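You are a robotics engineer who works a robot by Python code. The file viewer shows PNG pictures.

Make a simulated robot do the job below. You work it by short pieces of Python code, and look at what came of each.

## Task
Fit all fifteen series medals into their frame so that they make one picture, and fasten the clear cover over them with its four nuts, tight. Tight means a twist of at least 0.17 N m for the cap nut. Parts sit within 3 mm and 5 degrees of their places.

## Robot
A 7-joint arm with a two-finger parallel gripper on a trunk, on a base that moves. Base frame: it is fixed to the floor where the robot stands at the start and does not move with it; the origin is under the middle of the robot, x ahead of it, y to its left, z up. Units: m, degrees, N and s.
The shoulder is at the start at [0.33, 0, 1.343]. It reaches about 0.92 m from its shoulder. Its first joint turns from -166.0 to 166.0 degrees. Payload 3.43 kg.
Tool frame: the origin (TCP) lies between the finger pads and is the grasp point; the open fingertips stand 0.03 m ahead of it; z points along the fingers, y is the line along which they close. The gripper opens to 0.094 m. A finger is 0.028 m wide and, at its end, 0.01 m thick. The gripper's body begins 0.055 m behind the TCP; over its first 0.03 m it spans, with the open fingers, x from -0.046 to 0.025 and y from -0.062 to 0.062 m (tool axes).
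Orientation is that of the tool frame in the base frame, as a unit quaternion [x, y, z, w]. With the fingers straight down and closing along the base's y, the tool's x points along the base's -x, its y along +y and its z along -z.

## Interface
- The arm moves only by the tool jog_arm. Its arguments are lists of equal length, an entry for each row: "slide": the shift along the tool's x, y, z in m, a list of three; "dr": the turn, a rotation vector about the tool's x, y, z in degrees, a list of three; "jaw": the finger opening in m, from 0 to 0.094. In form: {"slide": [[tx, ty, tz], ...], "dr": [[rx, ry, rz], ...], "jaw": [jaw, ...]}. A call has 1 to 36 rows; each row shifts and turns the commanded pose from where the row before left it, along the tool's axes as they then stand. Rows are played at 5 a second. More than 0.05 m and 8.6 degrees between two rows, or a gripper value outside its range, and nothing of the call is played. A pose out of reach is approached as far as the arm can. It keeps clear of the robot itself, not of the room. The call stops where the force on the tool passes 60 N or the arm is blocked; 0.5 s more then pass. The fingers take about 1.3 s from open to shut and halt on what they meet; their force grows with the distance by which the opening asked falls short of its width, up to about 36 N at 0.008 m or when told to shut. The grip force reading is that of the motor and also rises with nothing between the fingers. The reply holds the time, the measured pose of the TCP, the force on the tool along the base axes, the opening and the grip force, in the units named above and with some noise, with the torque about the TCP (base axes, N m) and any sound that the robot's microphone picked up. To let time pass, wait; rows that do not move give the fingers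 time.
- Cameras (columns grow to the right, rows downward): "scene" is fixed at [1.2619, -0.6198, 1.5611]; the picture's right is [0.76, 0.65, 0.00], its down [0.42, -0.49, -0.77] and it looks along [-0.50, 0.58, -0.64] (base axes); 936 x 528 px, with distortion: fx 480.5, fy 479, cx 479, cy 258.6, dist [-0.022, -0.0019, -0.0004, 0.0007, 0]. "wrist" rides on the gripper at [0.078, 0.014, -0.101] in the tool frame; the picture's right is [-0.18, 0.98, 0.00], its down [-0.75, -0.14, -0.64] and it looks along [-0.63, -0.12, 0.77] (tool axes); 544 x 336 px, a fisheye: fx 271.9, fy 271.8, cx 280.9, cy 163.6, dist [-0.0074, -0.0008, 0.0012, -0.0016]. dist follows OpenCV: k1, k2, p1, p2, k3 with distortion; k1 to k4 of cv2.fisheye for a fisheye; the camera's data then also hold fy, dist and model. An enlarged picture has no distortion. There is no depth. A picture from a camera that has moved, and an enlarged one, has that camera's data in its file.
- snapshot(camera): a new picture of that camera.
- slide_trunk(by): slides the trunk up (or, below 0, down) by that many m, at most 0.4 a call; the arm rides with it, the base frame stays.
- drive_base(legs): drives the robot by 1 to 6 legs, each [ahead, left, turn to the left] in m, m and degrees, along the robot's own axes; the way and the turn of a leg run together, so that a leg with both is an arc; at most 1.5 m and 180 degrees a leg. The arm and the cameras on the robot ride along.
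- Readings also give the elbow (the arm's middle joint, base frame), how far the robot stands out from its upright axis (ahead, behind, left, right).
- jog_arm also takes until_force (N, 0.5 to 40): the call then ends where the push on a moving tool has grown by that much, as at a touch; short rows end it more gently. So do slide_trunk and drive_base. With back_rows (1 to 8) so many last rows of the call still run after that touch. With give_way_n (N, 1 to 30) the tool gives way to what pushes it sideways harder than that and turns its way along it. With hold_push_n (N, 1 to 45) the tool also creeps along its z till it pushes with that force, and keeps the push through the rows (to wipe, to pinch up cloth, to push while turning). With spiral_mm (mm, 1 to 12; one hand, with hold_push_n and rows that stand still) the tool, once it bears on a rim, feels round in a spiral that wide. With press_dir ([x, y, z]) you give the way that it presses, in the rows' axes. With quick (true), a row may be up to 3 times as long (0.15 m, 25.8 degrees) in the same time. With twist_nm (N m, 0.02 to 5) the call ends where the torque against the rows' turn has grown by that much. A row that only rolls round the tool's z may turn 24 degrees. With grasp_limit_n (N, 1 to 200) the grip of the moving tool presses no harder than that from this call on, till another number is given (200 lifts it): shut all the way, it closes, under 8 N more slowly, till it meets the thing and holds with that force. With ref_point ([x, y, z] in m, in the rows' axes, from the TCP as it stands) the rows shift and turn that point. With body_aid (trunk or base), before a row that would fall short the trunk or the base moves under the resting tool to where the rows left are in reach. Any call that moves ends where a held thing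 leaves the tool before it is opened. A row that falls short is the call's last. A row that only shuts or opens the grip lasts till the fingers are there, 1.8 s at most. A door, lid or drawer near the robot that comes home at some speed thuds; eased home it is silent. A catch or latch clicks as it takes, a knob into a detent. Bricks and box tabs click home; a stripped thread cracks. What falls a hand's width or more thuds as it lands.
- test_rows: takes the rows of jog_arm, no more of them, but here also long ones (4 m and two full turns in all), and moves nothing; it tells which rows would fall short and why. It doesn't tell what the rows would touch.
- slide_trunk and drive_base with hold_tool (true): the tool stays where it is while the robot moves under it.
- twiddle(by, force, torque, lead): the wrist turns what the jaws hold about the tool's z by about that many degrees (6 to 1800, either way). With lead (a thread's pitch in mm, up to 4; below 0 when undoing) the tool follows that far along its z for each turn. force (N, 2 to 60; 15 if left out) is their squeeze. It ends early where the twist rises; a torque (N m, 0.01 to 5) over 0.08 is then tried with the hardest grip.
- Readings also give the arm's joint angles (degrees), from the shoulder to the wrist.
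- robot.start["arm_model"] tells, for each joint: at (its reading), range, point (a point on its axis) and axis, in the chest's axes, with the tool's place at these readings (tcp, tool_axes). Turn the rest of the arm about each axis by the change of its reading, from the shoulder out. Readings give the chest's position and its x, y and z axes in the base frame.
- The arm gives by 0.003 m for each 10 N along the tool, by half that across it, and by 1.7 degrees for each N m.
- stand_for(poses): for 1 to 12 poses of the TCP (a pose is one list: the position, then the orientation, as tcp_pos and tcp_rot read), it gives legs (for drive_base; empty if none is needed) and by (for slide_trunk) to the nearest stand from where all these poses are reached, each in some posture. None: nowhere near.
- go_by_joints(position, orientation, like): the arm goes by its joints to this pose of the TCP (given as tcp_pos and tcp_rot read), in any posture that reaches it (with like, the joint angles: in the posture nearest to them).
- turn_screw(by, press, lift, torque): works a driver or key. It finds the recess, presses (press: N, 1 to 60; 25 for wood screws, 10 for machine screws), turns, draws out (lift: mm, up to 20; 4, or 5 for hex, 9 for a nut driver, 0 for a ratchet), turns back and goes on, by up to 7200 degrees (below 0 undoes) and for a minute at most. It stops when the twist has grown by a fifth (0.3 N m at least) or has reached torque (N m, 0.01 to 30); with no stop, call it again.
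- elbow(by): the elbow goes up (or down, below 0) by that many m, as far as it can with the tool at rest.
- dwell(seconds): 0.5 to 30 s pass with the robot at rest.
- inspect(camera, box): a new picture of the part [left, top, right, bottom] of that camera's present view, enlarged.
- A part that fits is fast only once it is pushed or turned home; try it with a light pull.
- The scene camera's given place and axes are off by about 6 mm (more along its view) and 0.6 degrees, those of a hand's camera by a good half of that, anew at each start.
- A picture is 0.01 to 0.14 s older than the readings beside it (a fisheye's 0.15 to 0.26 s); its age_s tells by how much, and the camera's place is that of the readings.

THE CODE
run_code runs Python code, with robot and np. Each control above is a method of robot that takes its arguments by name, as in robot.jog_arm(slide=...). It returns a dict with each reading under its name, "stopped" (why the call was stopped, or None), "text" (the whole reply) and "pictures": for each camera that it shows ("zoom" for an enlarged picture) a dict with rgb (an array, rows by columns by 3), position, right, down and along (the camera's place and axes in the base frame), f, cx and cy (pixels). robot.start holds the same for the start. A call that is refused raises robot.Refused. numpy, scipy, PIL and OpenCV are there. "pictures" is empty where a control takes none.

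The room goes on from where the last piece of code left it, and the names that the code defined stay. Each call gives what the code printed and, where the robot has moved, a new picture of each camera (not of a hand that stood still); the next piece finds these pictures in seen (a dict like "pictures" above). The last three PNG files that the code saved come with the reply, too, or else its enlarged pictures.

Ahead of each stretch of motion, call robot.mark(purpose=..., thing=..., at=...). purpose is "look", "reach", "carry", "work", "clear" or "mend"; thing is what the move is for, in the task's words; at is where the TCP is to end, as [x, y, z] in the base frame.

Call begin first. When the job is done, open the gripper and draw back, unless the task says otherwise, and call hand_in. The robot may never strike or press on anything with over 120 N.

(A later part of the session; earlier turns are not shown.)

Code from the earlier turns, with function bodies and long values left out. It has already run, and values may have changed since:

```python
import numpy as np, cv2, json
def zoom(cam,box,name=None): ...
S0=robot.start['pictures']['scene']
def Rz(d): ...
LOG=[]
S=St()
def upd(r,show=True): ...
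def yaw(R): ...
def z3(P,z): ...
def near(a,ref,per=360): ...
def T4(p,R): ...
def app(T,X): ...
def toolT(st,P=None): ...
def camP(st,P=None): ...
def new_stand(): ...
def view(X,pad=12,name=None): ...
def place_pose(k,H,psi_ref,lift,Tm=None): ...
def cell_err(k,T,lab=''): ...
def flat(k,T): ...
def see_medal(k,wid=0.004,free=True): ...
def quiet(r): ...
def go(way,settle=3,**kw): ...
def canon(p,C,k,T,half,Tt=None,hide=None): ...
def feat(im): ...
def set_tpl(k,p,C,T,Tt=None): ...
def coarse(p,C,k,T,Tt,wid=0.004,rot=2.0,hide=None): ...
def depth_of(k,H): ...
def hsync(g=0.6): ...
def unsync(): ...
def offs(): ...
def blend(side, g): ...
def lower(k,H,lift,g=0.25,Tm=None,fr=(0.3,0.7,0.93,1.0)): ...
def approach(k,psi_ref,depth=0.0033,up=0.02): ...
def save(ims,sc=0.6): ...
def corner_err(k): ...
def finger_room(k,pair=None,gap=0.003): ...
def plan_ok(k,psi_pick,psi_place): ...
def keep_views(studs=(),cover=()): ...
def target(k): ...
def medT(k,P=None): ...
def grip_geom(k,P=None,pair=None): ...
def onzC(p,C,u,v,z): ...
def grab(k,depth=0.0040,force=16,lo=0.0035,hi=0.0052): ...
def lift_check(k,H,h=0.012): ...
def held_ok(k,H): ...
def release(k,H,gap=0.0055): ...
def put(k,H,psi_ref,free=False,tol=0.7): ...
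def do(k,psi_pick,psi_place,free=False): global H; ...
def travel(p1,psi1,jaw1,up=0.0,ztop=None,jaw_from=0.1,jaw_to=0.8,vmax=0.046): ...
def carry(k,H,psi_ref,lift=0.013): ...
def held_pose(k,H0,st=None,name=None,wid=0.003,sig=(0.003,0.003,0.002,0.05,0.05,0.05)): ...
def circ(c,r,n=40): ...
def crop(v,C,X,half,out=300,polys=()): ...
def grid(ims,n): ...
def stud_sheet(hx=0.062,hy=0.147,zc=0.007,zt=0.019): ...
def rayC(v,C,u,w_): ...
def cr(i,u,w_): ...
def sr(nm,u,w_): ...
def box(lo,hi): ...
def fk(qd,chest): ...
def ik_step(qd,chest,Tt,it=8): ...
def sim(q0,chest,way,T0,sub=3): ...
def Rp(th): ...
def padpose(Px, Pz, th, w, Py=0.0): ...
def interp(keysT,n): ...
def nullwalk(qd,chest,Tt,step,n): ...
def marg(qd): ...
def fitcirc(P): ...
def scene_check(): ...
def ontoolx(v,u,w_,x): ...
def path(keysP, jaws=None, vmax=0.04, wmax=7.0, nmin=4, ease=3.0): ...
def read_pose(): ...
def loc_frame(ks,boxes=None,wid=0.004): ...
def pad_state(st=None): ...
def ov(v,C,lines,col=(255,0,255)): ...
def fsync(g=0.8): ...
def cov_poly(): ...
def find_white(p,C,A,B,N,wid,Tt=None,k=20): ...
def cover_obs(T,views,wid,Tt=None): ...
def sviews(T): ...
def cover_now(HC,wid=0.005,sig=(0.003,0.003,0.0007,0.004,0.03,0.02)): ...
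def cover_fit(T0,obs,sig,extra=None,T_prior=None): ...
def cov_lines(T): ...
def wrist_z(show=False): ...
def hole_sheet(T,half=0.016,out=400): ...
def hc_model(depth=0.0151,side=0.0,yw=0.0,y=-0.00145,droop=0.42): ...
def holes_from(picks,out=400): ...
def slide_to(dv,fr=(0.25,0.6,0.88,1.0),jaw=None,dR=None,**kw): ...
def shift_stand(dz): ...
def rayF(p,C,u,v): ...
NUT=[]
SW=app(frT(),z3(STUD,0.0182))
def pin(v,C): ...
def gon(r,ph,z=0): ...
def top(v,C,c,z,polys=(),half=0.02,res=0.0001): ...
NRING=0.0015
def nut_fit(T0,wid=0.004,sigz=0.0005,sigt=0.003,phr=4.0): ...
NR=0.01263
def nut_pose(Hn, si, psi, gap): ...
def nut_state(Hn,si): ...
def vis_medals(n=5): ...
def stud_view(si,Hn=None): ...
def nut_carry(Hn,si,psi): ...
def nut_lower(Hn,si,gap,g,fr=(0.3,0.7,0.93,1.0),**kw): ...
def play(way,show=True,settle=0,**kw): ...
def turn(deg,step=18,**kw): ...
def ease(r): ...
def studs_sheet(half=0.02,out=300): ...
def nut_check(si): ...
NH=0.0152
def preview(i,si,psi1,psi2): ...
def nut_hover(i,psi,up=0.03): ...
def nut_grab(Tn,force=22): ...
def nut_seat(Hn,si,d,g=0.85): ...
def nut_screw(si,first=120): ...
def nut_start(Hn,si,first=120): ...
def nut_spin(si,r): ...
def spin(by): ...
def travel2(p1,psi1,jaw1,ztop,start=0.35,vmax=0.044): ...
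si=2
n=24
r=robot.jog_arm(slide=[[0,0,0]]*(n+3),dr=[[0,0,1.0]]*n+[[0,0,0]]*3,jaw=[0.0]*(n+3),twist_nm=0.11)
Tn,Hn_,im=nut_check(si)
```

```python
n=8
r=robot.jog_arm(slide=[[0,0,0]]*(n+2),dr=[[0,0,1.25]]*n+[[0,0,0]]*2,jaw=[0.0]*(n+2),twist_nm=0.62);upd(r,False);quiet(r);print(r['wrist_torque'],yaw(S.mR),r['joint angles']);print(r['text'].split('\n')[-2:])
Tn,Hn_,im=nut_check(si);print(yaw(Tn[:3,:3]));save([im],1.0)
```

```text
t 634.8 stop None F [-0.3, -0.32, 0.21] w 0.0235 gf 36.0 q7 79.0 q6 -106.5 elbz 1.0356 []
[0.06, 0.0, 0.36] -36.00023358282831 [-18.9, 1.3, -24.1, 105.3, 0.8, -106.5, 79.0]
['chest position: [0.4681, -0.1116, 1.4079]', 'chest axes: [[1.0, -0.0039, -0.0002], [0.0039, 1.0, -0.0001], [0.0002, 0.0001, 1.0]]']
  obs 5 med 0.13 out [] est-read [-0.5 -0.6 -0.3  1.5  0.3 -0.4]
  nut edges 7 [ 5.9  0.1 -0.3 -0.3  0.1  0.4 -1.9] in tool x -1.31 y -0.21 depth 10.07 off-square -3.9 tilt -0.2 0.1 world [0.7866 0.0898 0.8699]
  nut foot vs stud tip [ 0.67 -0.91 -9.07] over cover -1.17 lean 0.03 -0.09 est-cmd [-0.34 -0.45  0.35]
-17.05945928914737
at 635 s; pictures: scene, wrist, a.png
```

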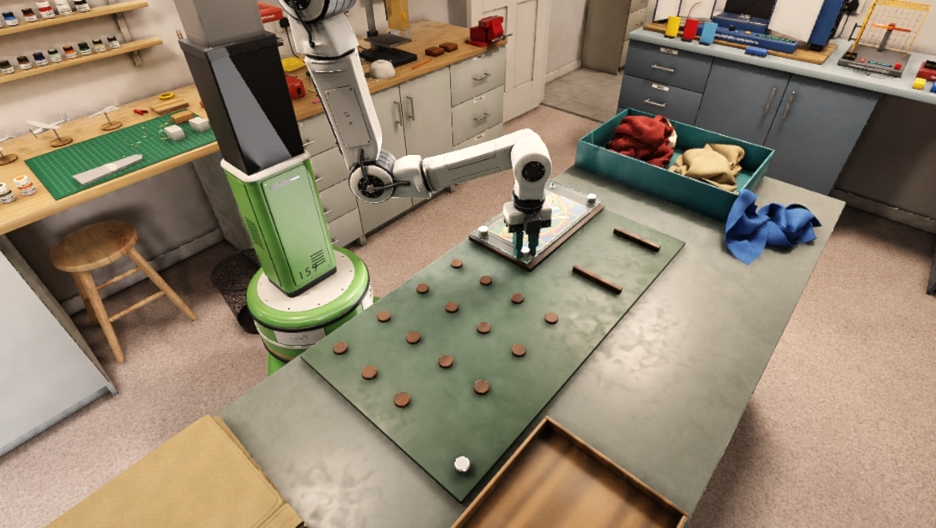

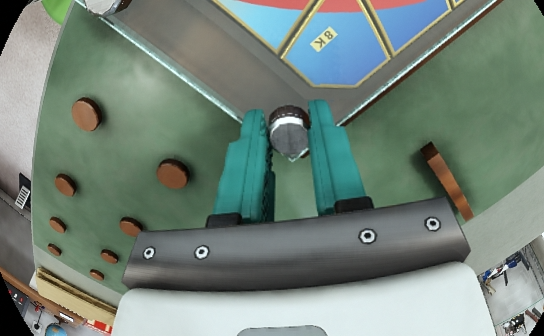

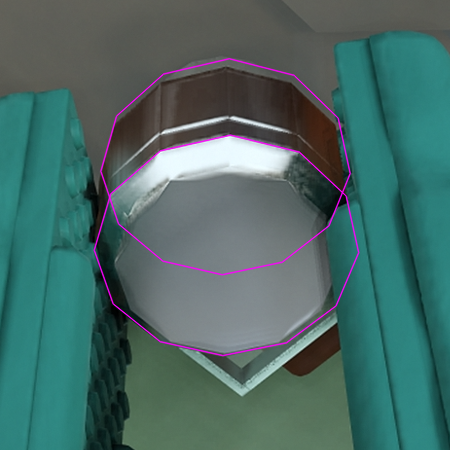

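```python
T=toolT(new_stand());S.p=T[:3,3].copy();S.R=T[:3,:3].copy();S.raw=T4(S.p,S.R);S.psi=near(yaw(S.R),-36);S.jaw=0.036
print(S.p,S.mp,S.psi,S.moff,NUT[3])
for p1,p2 in((75,200),(105,200),(105,225),(135,215),(45,200)):
    try: print(p1,p2);preview(3,1,p1,p2)
    except Exception as e: print('err',e)
```

```text
[0.78576383 0.09064702 0.88984554] [0.7857 0.0914 0.8895] -35.97458710389891 [0, 0, 0] [ 1.00620989 -0.36621019  0.8451    ]
75 200
[ 26.  40. -17.  44.  11. -83. -89.] [ 0.71 -0.22  1.15]
[ -39.   32.  -58.   77.   27.  -95. -104.] [0.61 0.05 1.11]
22 27 min elbow z 1.04 margin 2 every row is in reach
105 200
[  27.   40.  -20.   45.   13.  -83. -118.] [ 0.71 -0.22  1.15]
[ -40.   32.  -58.   77.   27.  -95. -105.] [0.61 0.05 1.11]
26 27 min elbow z 1.04 margin 2 every row is in reach
105 225
[  27.   40.  -20.   45.   13.  -83. -118.] [ 0.71 -0.22  1.15]
[ -38.   33.  -60.   78.   28.  -95. -129.] [0.62 0.05 1.11]
26 27 min elbow z 1.04 margin 2 every row is in reach
135 215
[  29.   40.  -23.   45.   15.  -83. -147.] [ 0.71 -0.23  1.15]
[ -39.   32.  -58.   77.   27.  -95. -119.] [0.61 0.05 1.11]
30 27 min elbow z 1.04 margin 2 every row is in reach
45 200
[ 25.  40. -14.  44.   9. -83. -60.] [ 0.71 -0.22  1.15]
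[ -39.   33.  -59.   77.   28.  -95. -104.] [0.62 0.05 1.11]
21 27 min elbow z 1.04 margin 2 every row is in reach
at 635 s; pictures: scene, wrist
```

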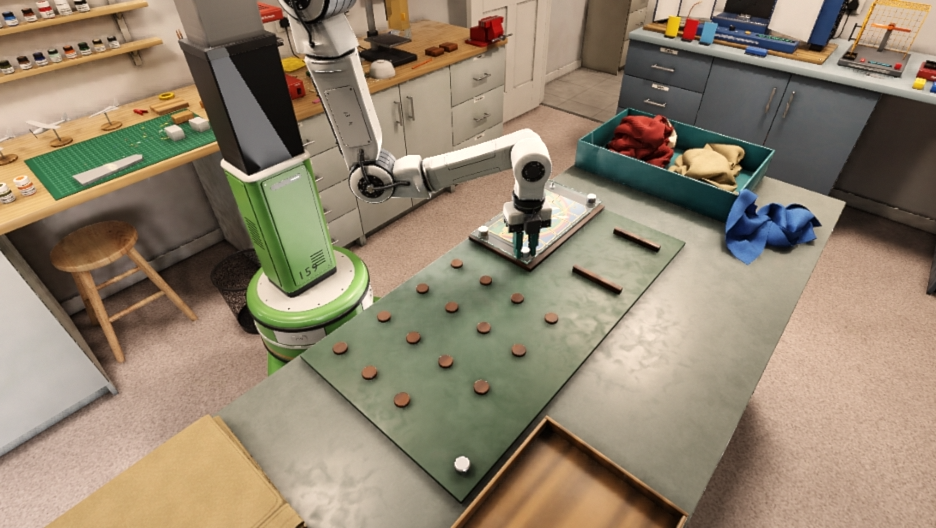

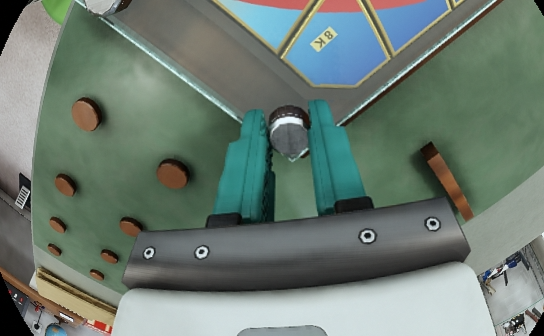

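```python
robot.mark(purpose='clear',thing='cap nut',at=(S.p+[0,0,0.03]).tolist())
r=robot.jog_arm(slide=[[0,0,0]],dr=[[0,0,0]],jaw=[0.036]);upd(r,False);quiet(r);print(r['wrist_torque'],yaw(S.mR))
S.p=S.mp.copy();S.R=S.mR.copy();S.raw=T4(S.p,S.R);S.jaw=0.036;S.psi=near(yaw(S.R),-36)
Tn,Hn_,im0=nut_check(2)
assert r['gripper_width']>0.032
Tn,Hn,im,ne=nut_hover(3,105);save([cv2.resize(im0,im.shape[1::-1]),im],1.0)
```

```text
t 636.1 stop None F [-0.33, 0.24, -0.69] w 0.0355 gf 0.1 q7 79.5 q6 -106.6 elbz 1.0356 []
[0.03, 0.04, 0.0] -36.580023377102435
  obs 5 med 0.31 out [] est-read [-2.2  0.2 -1.1 -0.6  0.4 -0.6]
  nut edges 10 [ 5.8 -1.1  1.3 -0.2 -0.3 -0.1  0.2  0.2 -0.2 -0.6] in tool x 0.55 y -0.03 depth 10.49 off-square -4.3 tilt -0.2 0.1 world [0.7859 0.0903 0.871 ]
  nut foot vs stud tip [ 0.   -0.33 -7.98] over cover -0.08 lean 0.00 -0.04 est-cmd [ 1.88 -1.1   1.11]
t 641.8 stop None F [0.46, 0.1, -0.15] w 0.0355 gf 0.1 q7 -118.3 q6 -87.0 elbz 1.1423 []
  nut edges 12 [ 0.1  0.1  0.1 -0.2 -0.2 -0.   0.5 -0.2 -0.1 -0.  -0.   0. ] in tool x -1.61 y -3.43 depth -7.00 off-square 0.5 tilt 0.1 0.3 world [ 1.008  -0.3651  0.8451]
at 642 s; pictures: scene, wrist, a.png
```

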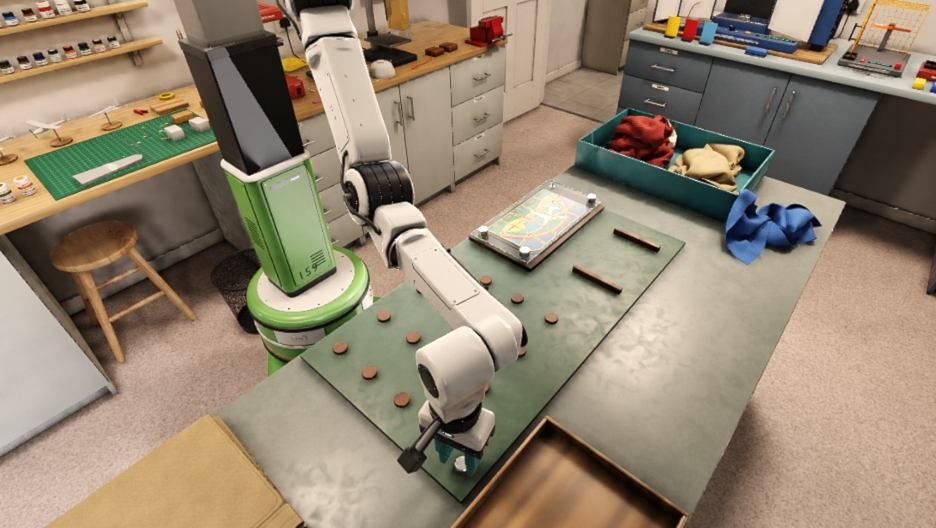

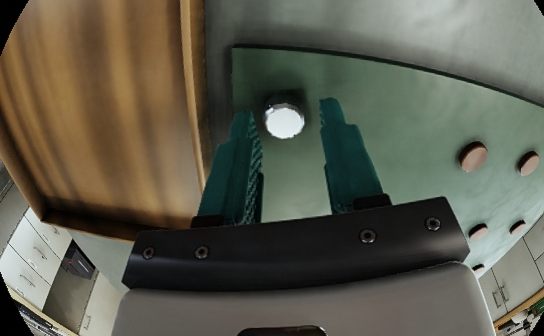

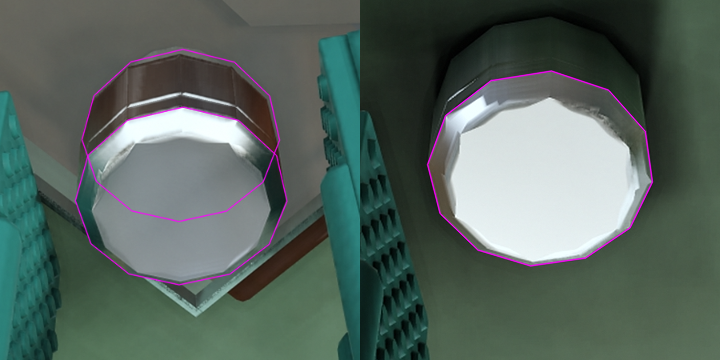

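```python
Hn,ims=nut_grab(Tn);save(ims,1.0)
for psi in (200,215,230):
    p,R=nut_pose(Hn,1,psi,0.007)
    way=travel(p,psi,0.0,up=0.02,ztop=0.925,vmax=0.044)
    o=sim(LOG[-1]['joint angles'],np.array(LOG[-1]['chest position']),way,T4(S.p,S.R))
    print(psi,len(way),o[-1][0].round(0),o[-1][1][3].round(2),'min elbow z %.2f margin %.0f'%(min(x[1][3][2] for x in o),min(marg(x[0]) for x in o)))
print(np.array([w[0] for w in way]).round(3))
```

```text
t 643.3 stop None F [0.27, -0.27, -0.39] w 0.0326 gf 0.0 q7 -118.2 q6 -82.9 elbz 1.1464 []
  nut edges 12 [-0.1 -0.1 -0.   0.  -0.  -0.  -0.1 -0.1  0.1 -0.1 -0.   0. ] in tool x -0.14 y 0.35 depth 10.15 off-square 0.6 tilt 0.1 0.2 world [ 1.0078 -0.3652  0.8449]
t 645.1 stop None F [-0.06, 0.02, 0.7] w 0.0238 gf 21.1 q7 -118.2 q6 -82.9 elbz 1.1487 []
  nut edges 9 [ 0.  -0.1  0.   0.  -0.1 -0.1  0.1 -0.  -0.1] in tool x 0.65 y -0.16 depth 10.45 off-square 0.7 tilt 0.2 0.2 world [ 1.0081 -0.3656  0.8448]
200 27 [ -40.   32.  -57.   79.   27.  -97. -105.] [0.61 0.05 1.1 ] min elbow z 1.04 margin 3
215 27 [ -39.   32.  -58.   79.   27.  -97. -119.] [0.62 0.05 1.11] min elbow z 1.04 margin 3
230 27 [ -38.   33.  -60.   79.   28.  -96. -133.] [0.62 0.05 1.11] min elbow z 1.04 margin 3
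[[ 1.008 -0.365  0.871]
 [ 1.008 -0.365  0.885]
 [ 1.005 -0.36   0.913]
 [ 0.998 -0.343  0.925]
 [ 0.985 -0.316  0.925]
 [ 0.968 -0.278  0.925]
 [ 0.95  -0.24   0.925]
 [ 0.933 -0.201  0.925]
 [ 0.915 -0.163  0.925]
 [ 0.897 -0.124  0.925]
 [ 0.88  -0.086  0.925]
 [ 0.862 -0.047  0.925]
 [ 0.844 -0.009  0.925]
 [ 0.826  0.03   0.925]
 [ 0.809  0.068  0.925]
 [ 0.791  0.107  0.925]
 [ 0.773  0.145  0.925]
 [ 0.756  0.184  0.925]
 [ 0.738  0.222  0.925]
 [ 0.72   0.261  0.925]
 [ 0.702  0.299  0.925]
 [ 0.685  0.337  0.925]
 [ 0.673  0.364  0.923]
 [ 0.665  0.381  0.918]
 [ 0.663  0.386  0.912]
 [ 0.663  0.386  0.908]
 [ 0.663  0.386  0.906]]
at 645 s; pictures: scene, wrist, a.png
```

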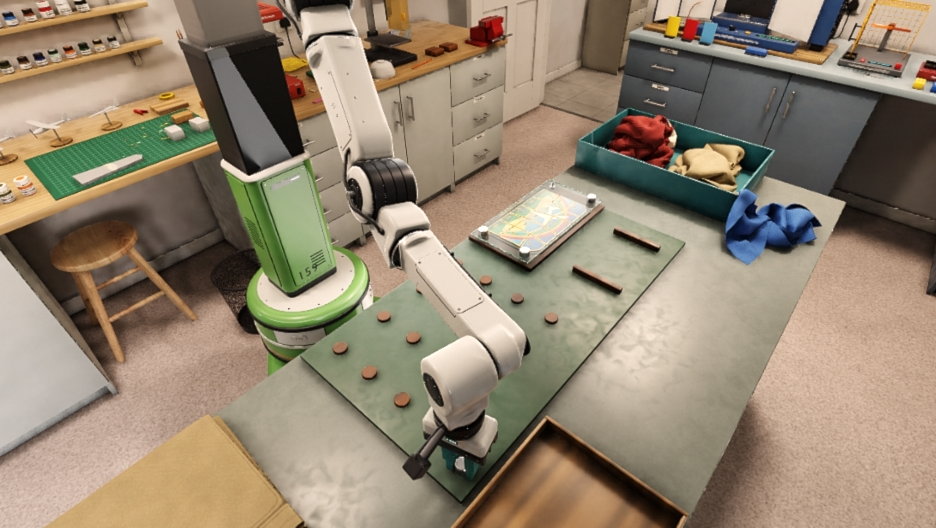

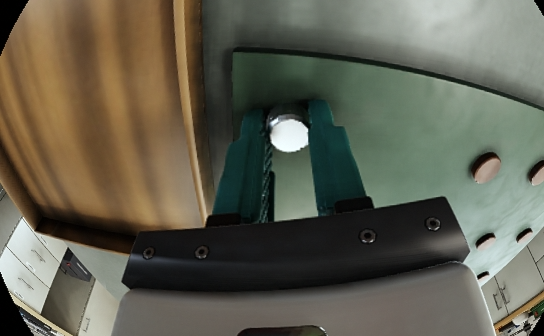

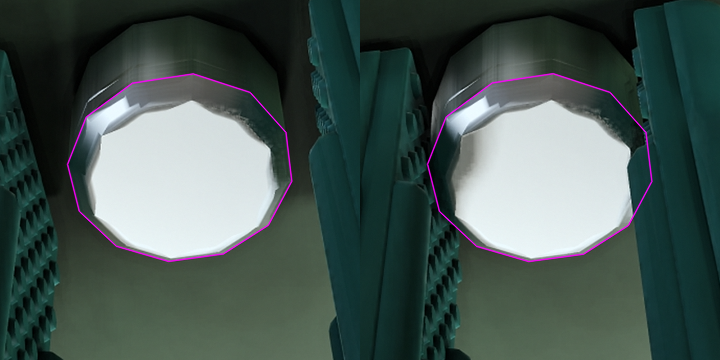

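```python
si=1;Hn,d,ims=nut_carry(Hn,si,200);save(ims,1.0)
```

```text
t 651.2 stop None F [0.11, 0.1, 0.15] w 0.0238 gf 20.9 q7 -104.8 q6 -97.2 elbz 1.1035 []
  nut edges 5 [-0.5 -2.9 -1.2 -1.3  6.1] in tool x 1.69 y 0.67 depth 9.95 off-square -0.4 tilt 0.4 0.3 world [0.6673 0.3867 0.8878]
   ['14', '12', '9', '7', '5']
  obs 20 med 0.24 out [] est-read [ 0.3  1.1 -0.1  0.9  0.9 -1.6]
  nut foot vs stud tip [ 4.95 -0.31  9.23] over cover 17.13 lean -0.81 -0.08 est-cmd [3.35 0.02 2.72]
at 651 s; pictures: scene, wrist, a.png
```

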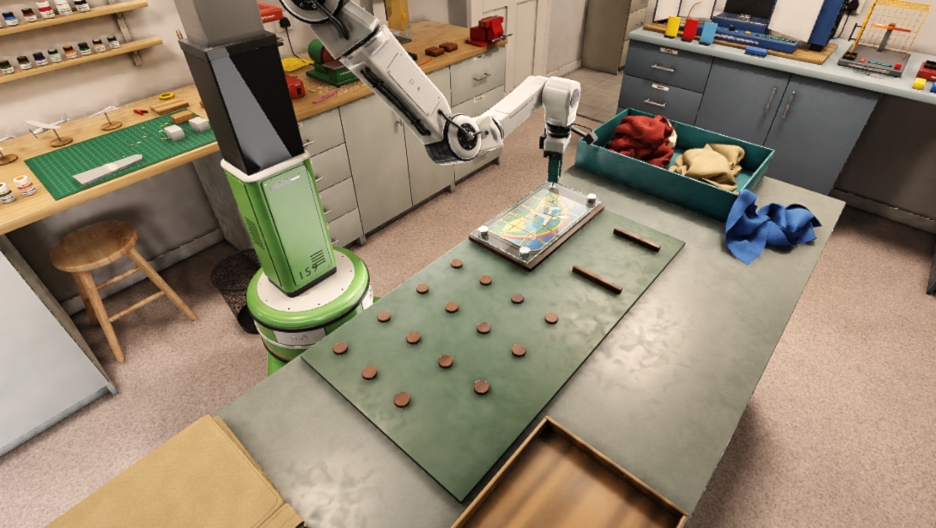

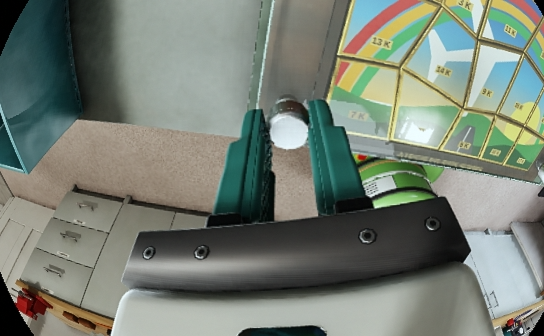

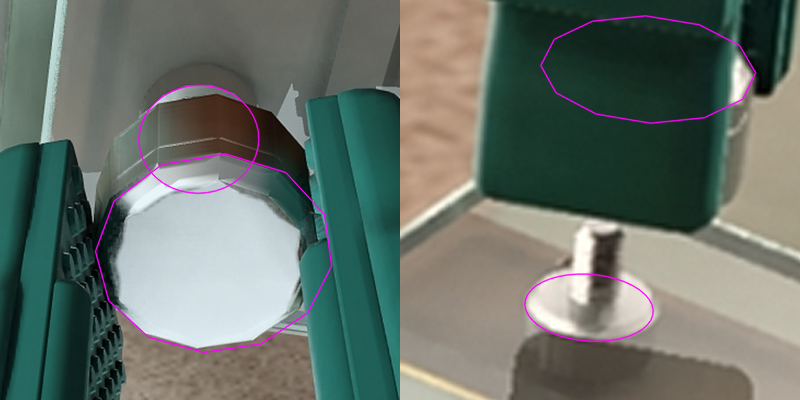

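```python
Hbad=Hn.copy()
```

```text
at 651 s; pictures: none, as the robot has not moved
```

```python
ph=np.radians(15+0.7)
H0=np.eye(4);Rn=Rz(15+0.7)@np.diag([1,-1,-1.0])
H0[:3,:3]=Hbad[:3,:3];H0[:3,3]=[0.00065,-0.00016,0.03-0.01045]
st=new_stand();C=camP(st);Tt=toolT(st);v=view((Tt@H0)[:3,3][None]);Xr=z3(gon(NR,-15)[:,:2],-NRING)
ia=crop(v,C,(Tt@H0)[:3,3],0.02,500,[app(Tt@H0,Xr)])[0]
Tn,H1,im,ne=nut_fit(Tt@H0,0.0005,sigz=0.0003,phr=2)
ib=crop(v,C,(Tt@H0)[:3,3],0.02,500,[app(Tt@H1,Xr)])[0]
ic=crop(v,C,(Tt@H0)[:3,3],0.02,500,[])[0]
save([ia,ib,ic],1.0)
```

```text
nut edges 5 [ 0.1  3.3 -1.9 -1.2  3.1] in tool x 1.77 y 0.35 depth 10.61 off-square -3.5 tilt 0.4 0.2 world [0.6676 0.3867 0.8889]
at 651 s; pictures: a.png
```

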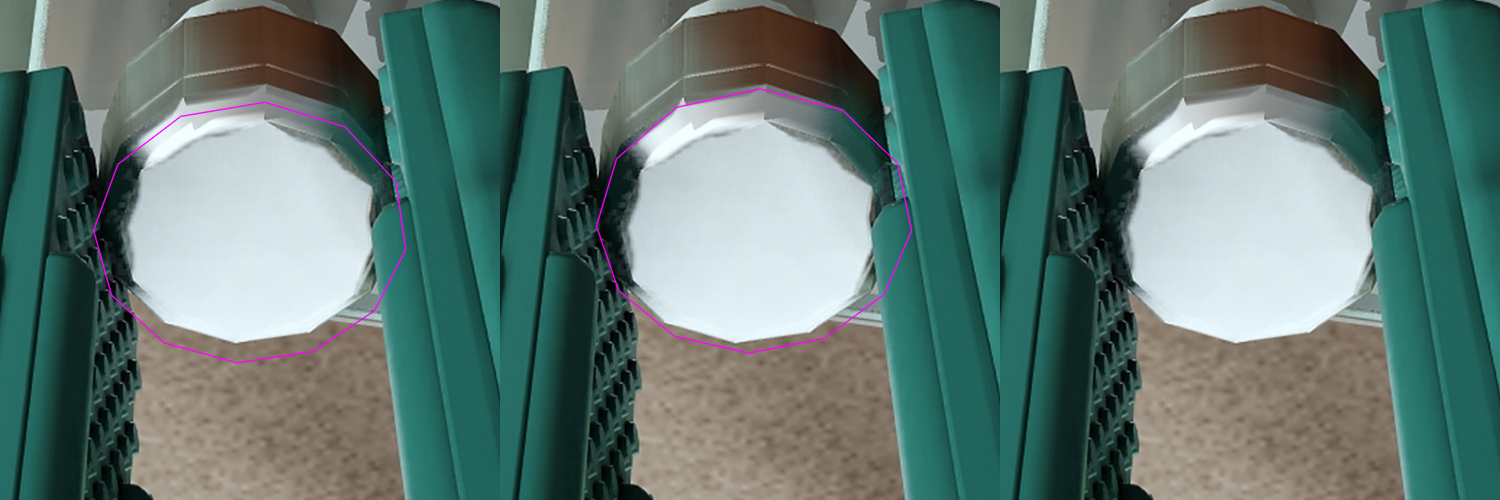

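```python
Cs=camP('s');P=(Tt@H0)[:3,3]-[0,0,0.008];c=(P-Cs[:3,3])@Cs[:3,:3];uv=[S0['cx']+S0['f']*c[0]/c[2],S0['cy']+S0['fy']*c[1]/c[2]]
acc=[]
Ha=H0.copy();Ha[0,3]+=0.0016;Hb=H0.copy();Hb[2,3]+=0.0025
def pol(H): return [app(Tt@H,z3(gon(NR,-15)[:,:2],z)) for z in(-NRING,-NH)]
fing=[app(Tt,np.array([[-.014,s*.022,.03],[.014,s*.022,.03],[.014,s*.012,.03],[-.014,s*.012,.03]])) for s in(1,-1)]
vs=[zoom('scene',[uv[0]-60,uv[1]-34,uv[0]+60,uv[1]+34]) for k in range(4)]
vv=dict(vs[0]);vv['rgb']=np.mean([x['rgb'] for x in vs],0).astype(np.uint8)
save([crop(vv,Cs,P,0.026,520,pp)[0] for pp in([],pol(Ha)+fing,pol(Hb)+fing)],1.0)
```

```text
at 651 s; pictures: a.png
```

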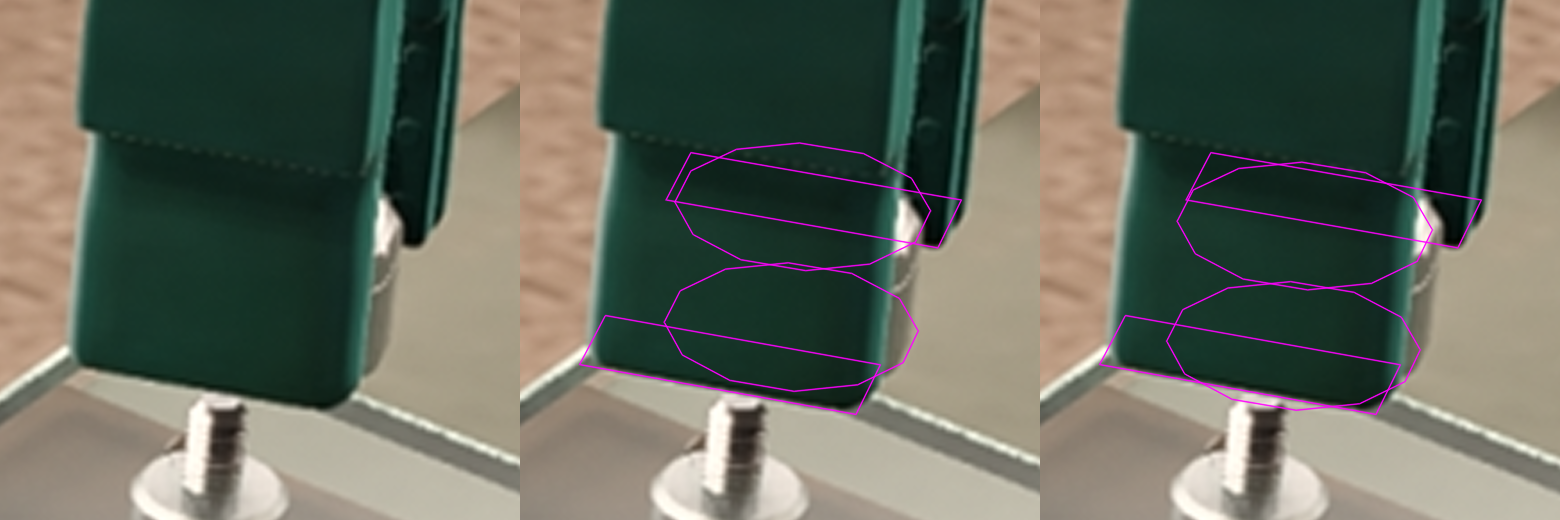

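```python
from scipy.spatial.transform import Rotation as Rot
a=np.arctan2(Hbad[1,0],Hbad[0,0])+np.radians(1.0)
Hn=T4([0.00075,-0.00016,0.03-0.0081],Rz(np.degrees(a))@np.diag([1,-1,-1.0]))
print(Hn.round(3),Hbad.round(3))
d=nut_state(Hn,si)
d,r=nut_lower(Hn,si,0.0018,0.7,until_force=3)
def both(Hn):
    st=new_stand();C=camP(st);Tt=toolT(st);v=view((Tt@Hn)[:3,3][None]);Xr=z3(gon(NR,-15)[:,:2],-NRING)
    col=circ(SW[si]-[0,0,0.0119],0.0077)
    ia=crop(v,C,(Tt@Hn)[:3,3]-[0,0,0.006],0.026,520,[app(Tt@Hn,Xr),col])[0]
    Cs=camP('s');P=SW[si]+[0,0,0.002];c=(P-Cs[:3,3])@Cs[:3,:3];uv=[S0['cx']+S0['f']*c[0]/c[2],S0['cy']+S0['fy']*c[1]/c[2]]
    vs=[zoom('scene',[uv[0]-60,uv[1]-34,uv[0]+60,uv[1]+34]) for k in range(2)]
    vv=dict(vs[0]);vv['rgb']=np.mean([x['rgb'] for x in vs],0).astype(np.uint8)
    save([ia,crop(vv,Cs,P,0.026,520,[])[0],crop(vv,Cs,P,0.026,520,[app(Tt@Hn,z3(gon(NR,-15)[:,:2],z)) for z in(-NRING,-NH)]+[col])[0]],1.0)
both(Hn)
```

```text
[[ 0.269 -0.963  0.     0.001]
 [-0.963 -0.269  0.    -0.   ]
 [ 0.     0.    -1.     0.022]
 [ 0.     0.     0.     1.   ]] [[ 0.252 -0.968 -0.007  0.002]
 [-0.968 -0.252 -0.005  0.001]
 [ 0.003  0.008 -1.     0.02 ]
 [ 0.     0.     0.     1.   ]]
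  nut foot vs stud tip [3.68 0.21 7.37] over cover 15.27 lean -0.35 -0.24 est-cmd [3.35 0.02 2.72]
t 652.8 stop None F [0.02, 0.19, -0.41] w 0.0238 gf 20.9 q7 -104.6 q6 -96.4 elbz 1.1033 []
  torque [-0.01, 0.01, 0.03]
  obs 20 med 0.23 out [] est-read [ 0.5  1.8  0.1  0.3  1.6 -1.9]
  nut foot vs stud tip [-0.23 -0.31  1.27] over cover 9.17 lean -0.40 -0.22 est-cmd [-0.49 -0.45 -0.54]
at 653 s; pictures: scene, wrist, a.png
```

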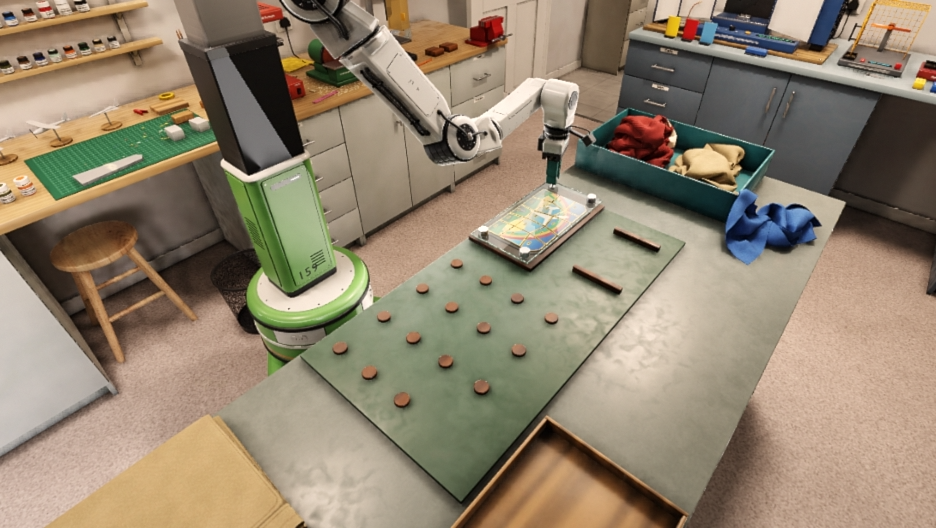

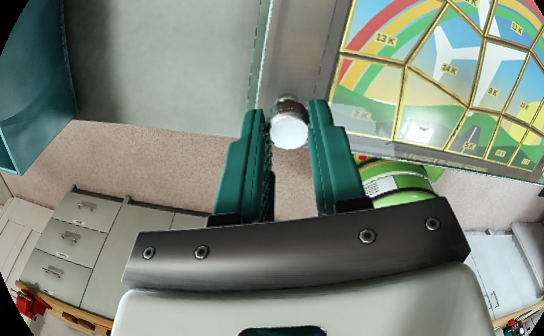

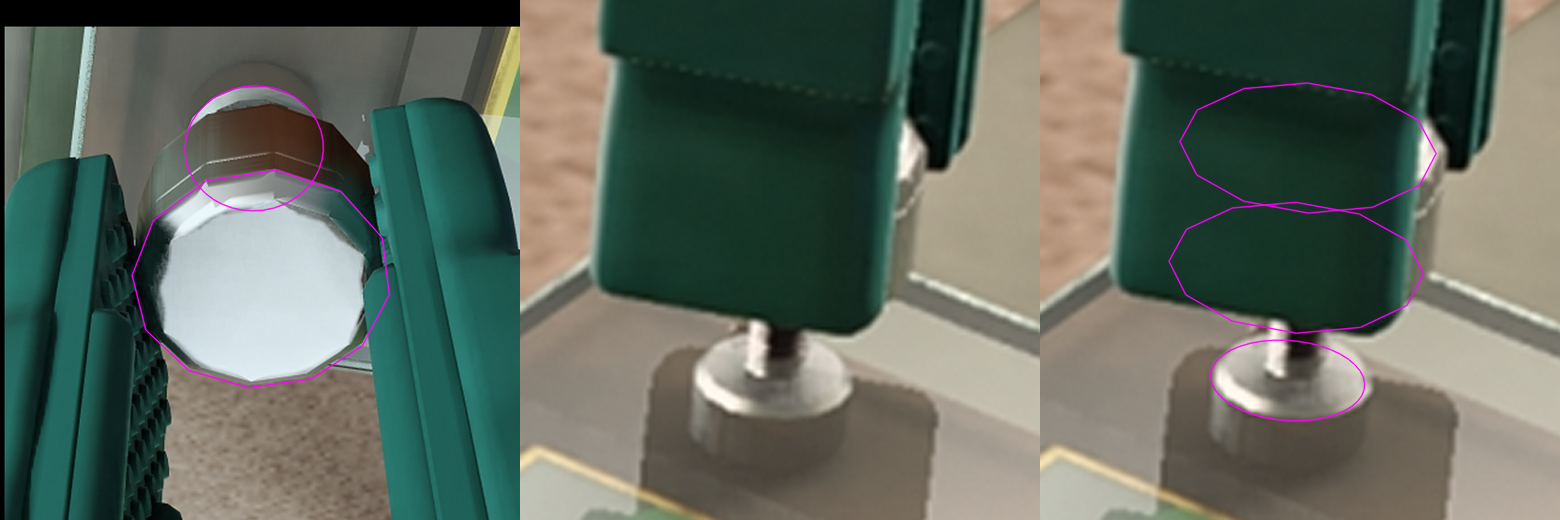

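```python
d,r=nut_seat(Hn,si,d);print(r['wrist_torque']);both(Hn)
```

```text
t 654.9 stop stopped in row 8: the force on the tool changed by as much as was asked; the commanded pose now lies on the row's line, as far along as the tool got F [0.0, -1.1, -0.5] w 0.0238 gf 20.7 q7 -104.7 q6 -95.8 elbz 1.1037 []
t 655.4 stop None F [-0.04, 0.05, -0.41] w 0.0238 gf 20.7 q7 -104.7 q6 -95.8 elbz 1.1037 []
  obs 20 med 0.23 out [] est-read [ 0.3  1.4 -0.8  0.3  1.5 -2. ]
  nut foot vs stud tip [ 0.07 -0.06 -2.15] over cover 5.75 lean -0.39 -0.22 est-cmd [ 0.65 -1.12  0.79]
[0.01, 0.01, 0.04]
at 655 s; pictures: scene, wrist, a.png
```

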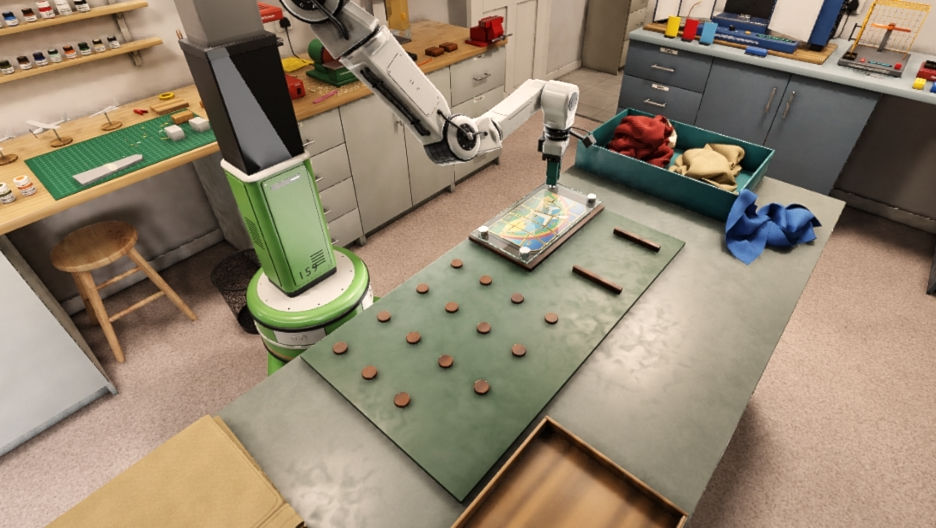

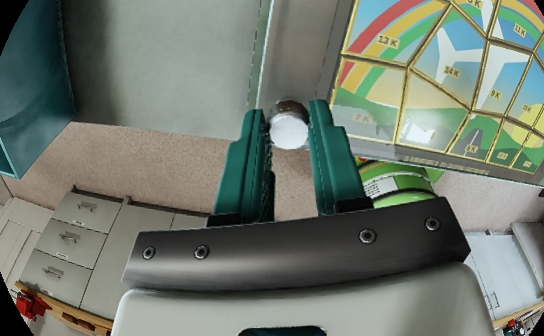

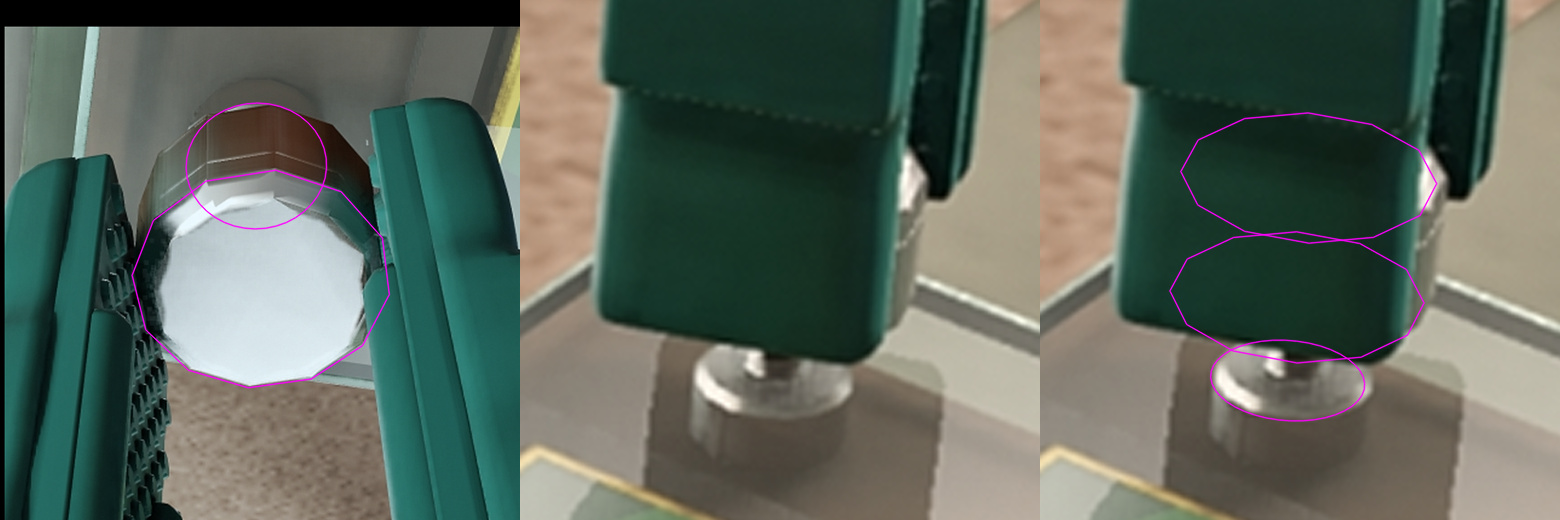

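```python
d,r,Hn2=nut_start(Hn,si);d=nut_state(Hn,si);both(Hn)
```

```text
t 658.1 stop None F [0.85, 4.68, 2.75] w 0.0238 gf 20.8 q7 6.2 q6 -97.2 elbz 1.0938 []
  torque [0.1, -0.05, 0.04] psi 79.4 ['stands out: [0.574, 0.45, 0.548, 0.317]', 'chest position: [0.468, -0.1115, 1.408]', 'chest axes: [[1.0, -0.0039, -0.0001], [0.0039, 1.0, -0.0002], [0.0001, 0.0002, 1.0]]']
  obs 21 med 0.61 out [] est-read [ 0.  -0.8 -1.3  2.5  1.9 -2.4]
  nut edges 9 [ 0.9  0.1  0.1 -2.8 -0.1  1.3 -1.6 -0.8 -0. ] in tool x 0.60 y -0.07 depth 7.62 off-square 0.2 tilt 0.5 -0.2 world [0.6631 0.3874 0.8743]
  nut foot vs stud tip [ 0.37  0.76 -4.77] over cover 3.13 lean -0.43 -0.17 est-cmd [ 0.77 -0.2   1.27]
  nut foot vs stud tip [ 0.39  0.74 -4.28] over cover 3.62 lean -0.28 -0.75 est-cmd [ 0.77 -0.2   1.27]
at 658 s; pictures: scene, wrist, a.png
```

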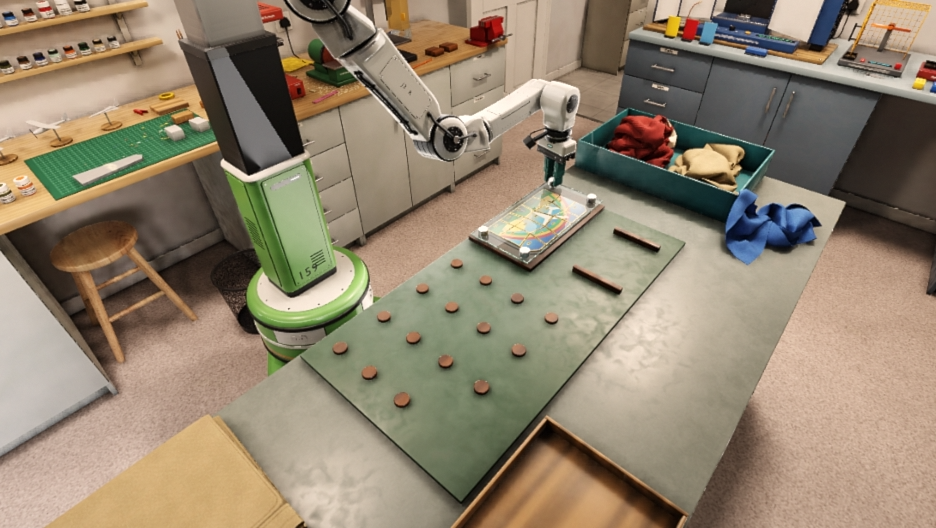

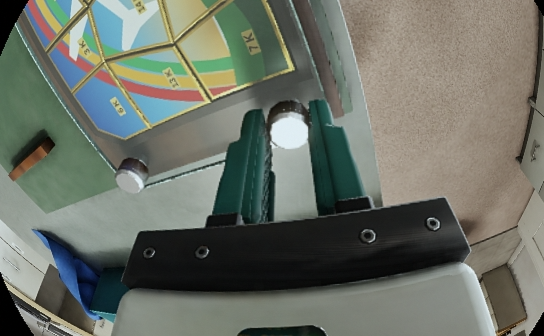

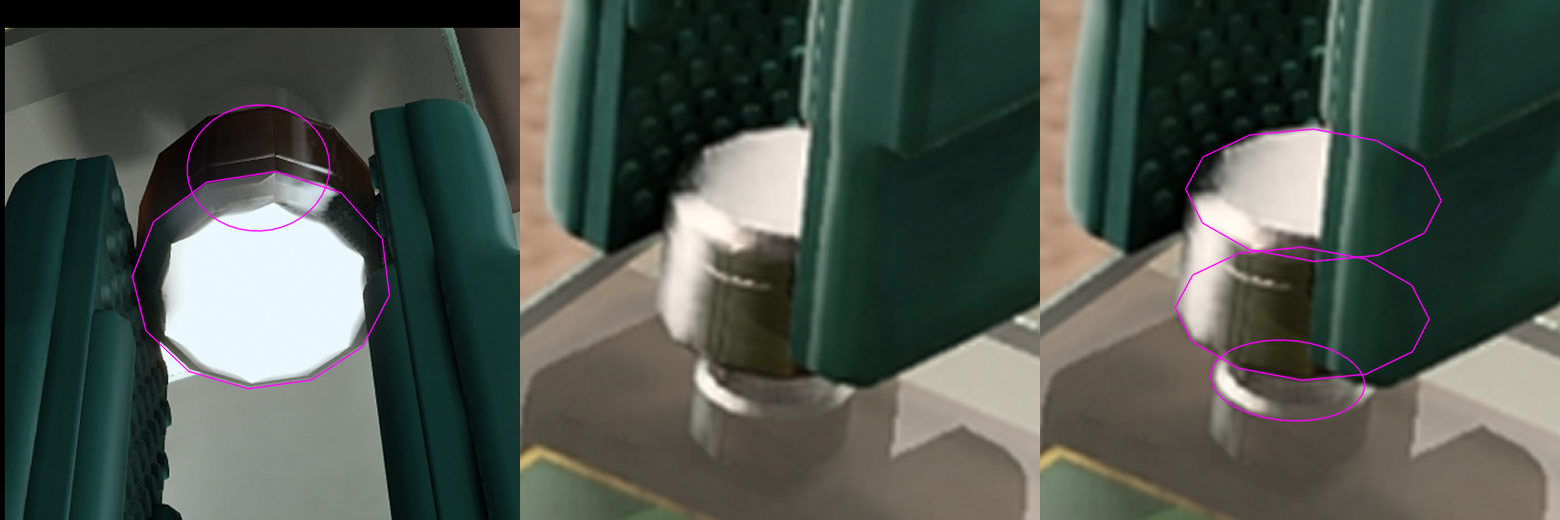

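```python
r=ease(r);r=spin(720)
Tn,Hn_,im=nut_check(si);both(Hn_)
```

```text
t 658.8 stop None F [-0.76, 0.62, 4.56] w 0.0238 gf 20.4 q7 6.2 q6 -97.3 elbz 1.0941 []
['t: 706.8', 'tcp_pos: [0.6632, 0.3875, 0.8919]', 'gripper_width: 0.0379', 'joint angles: [-56.5, 26.6, -30.0, 74.2, 12.6, -96.7, 6.2]', 'elbow: [0.5594, 0.0627, 1.0889]', 'fingers rolled: 720.0', 'strokes: 6'] 79.1
  obs 21 med 0.44 out [] est-read [ 0.8  0.5 -1.4  1.6 -0.9 -0.3]
  nut edges 12 [-0.1  0.2  0.5 -0.4  2.4 -0.4 -0.4  0.2 -0.1  0.5  0.7 -1.8] in tool x -0.78 y -0.20 depth 7.73 off-square -0.0 tilt 0.7 0.4 world [0.6631 0.3877 0.8711]
  nut foot vs stud tip [ 0.27  1.01 -7.99] over cover -0.09 lean -0.06 0.09 est-cmd [-0.61 -0.73  1.41]
at 707 s; pictures: scene, wrist, a.png
```

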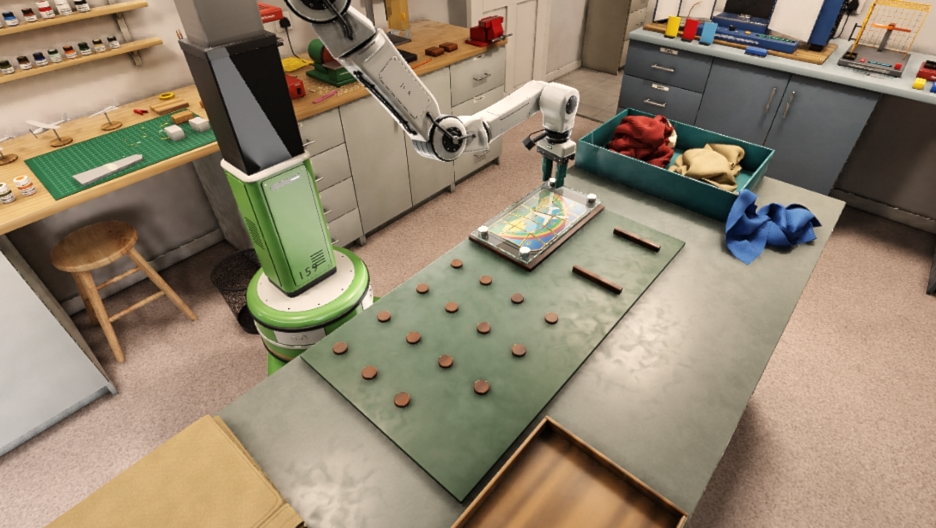

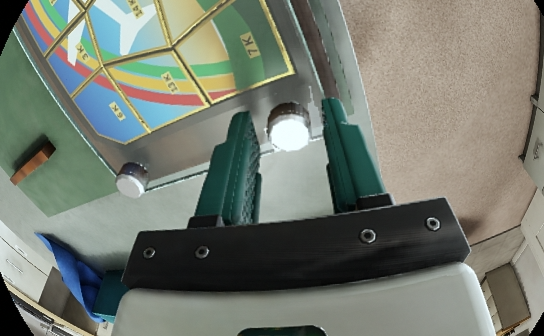

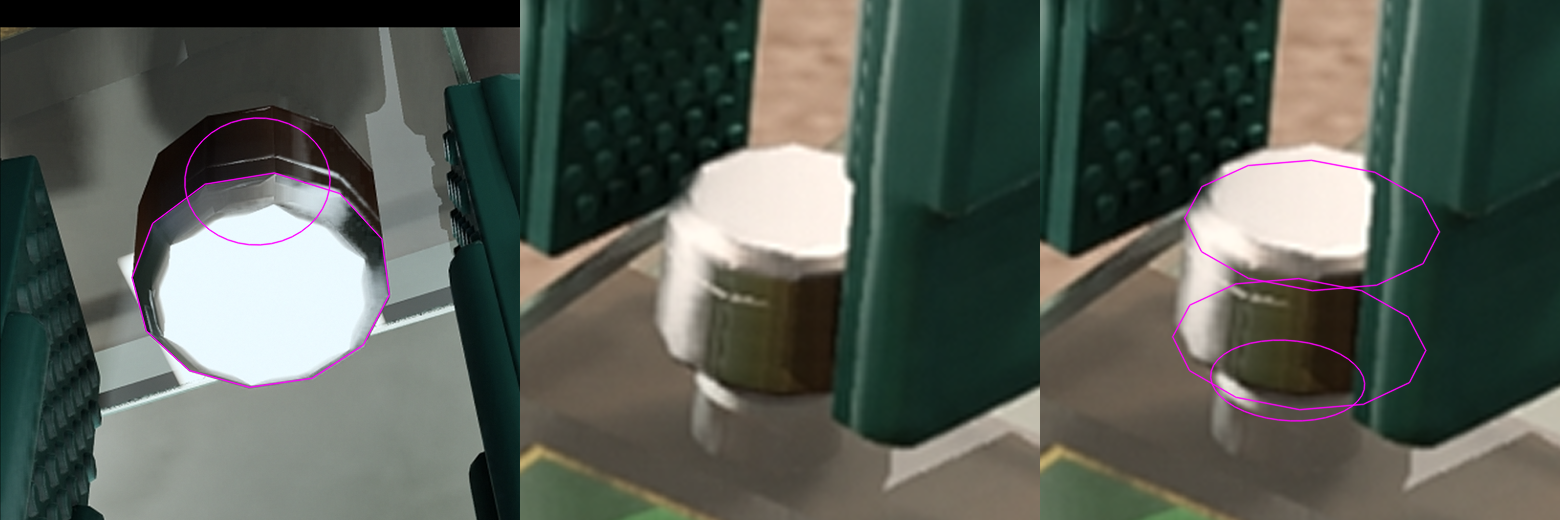

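```python
r=spin(900)
Tn,Hn_,im=nut_check(si);both(Hn_)
```

```text
['t: 765.6', 'tcp_pos: [0.6622, 0.3874, 0.8907]', 'gripper_width: 0.0378', 'joint angles: [-62.8, 26.0, -20.5, 72.8, 8.1, -96.5, 53.8]', 'elbow: [0.5446, 0.0666, 1.0907]', 'fingers rolled: 765.0', 'strokes: 7', 'stopped: the twist at the wrist rose to the torque asked for'] 28.4
  obs 20 med 0.27 out [] est-read [-0.5 -0.9  0.5  1.1 -0.1 -0.9]
  nut edges 11 [ 3.4 -1.5 -2.6  1.5  0.8 -1.3  0.1  0.3  0.4 -0.6 -0.4] in tool x 0.69 y 0.35 depth 12.39 off-square -5.6 tilt 1.0 -0.0 world [0.6625 0.3869 0.8726]
  nut foot vs stud tip [-0.35  0.26 -6.43] over cover 1.47 lean 0.02 -0.01 est-cmd [ 0.86 -0.6  -0.47]
at 766 s; pictures: scene, wrist, a.png
```

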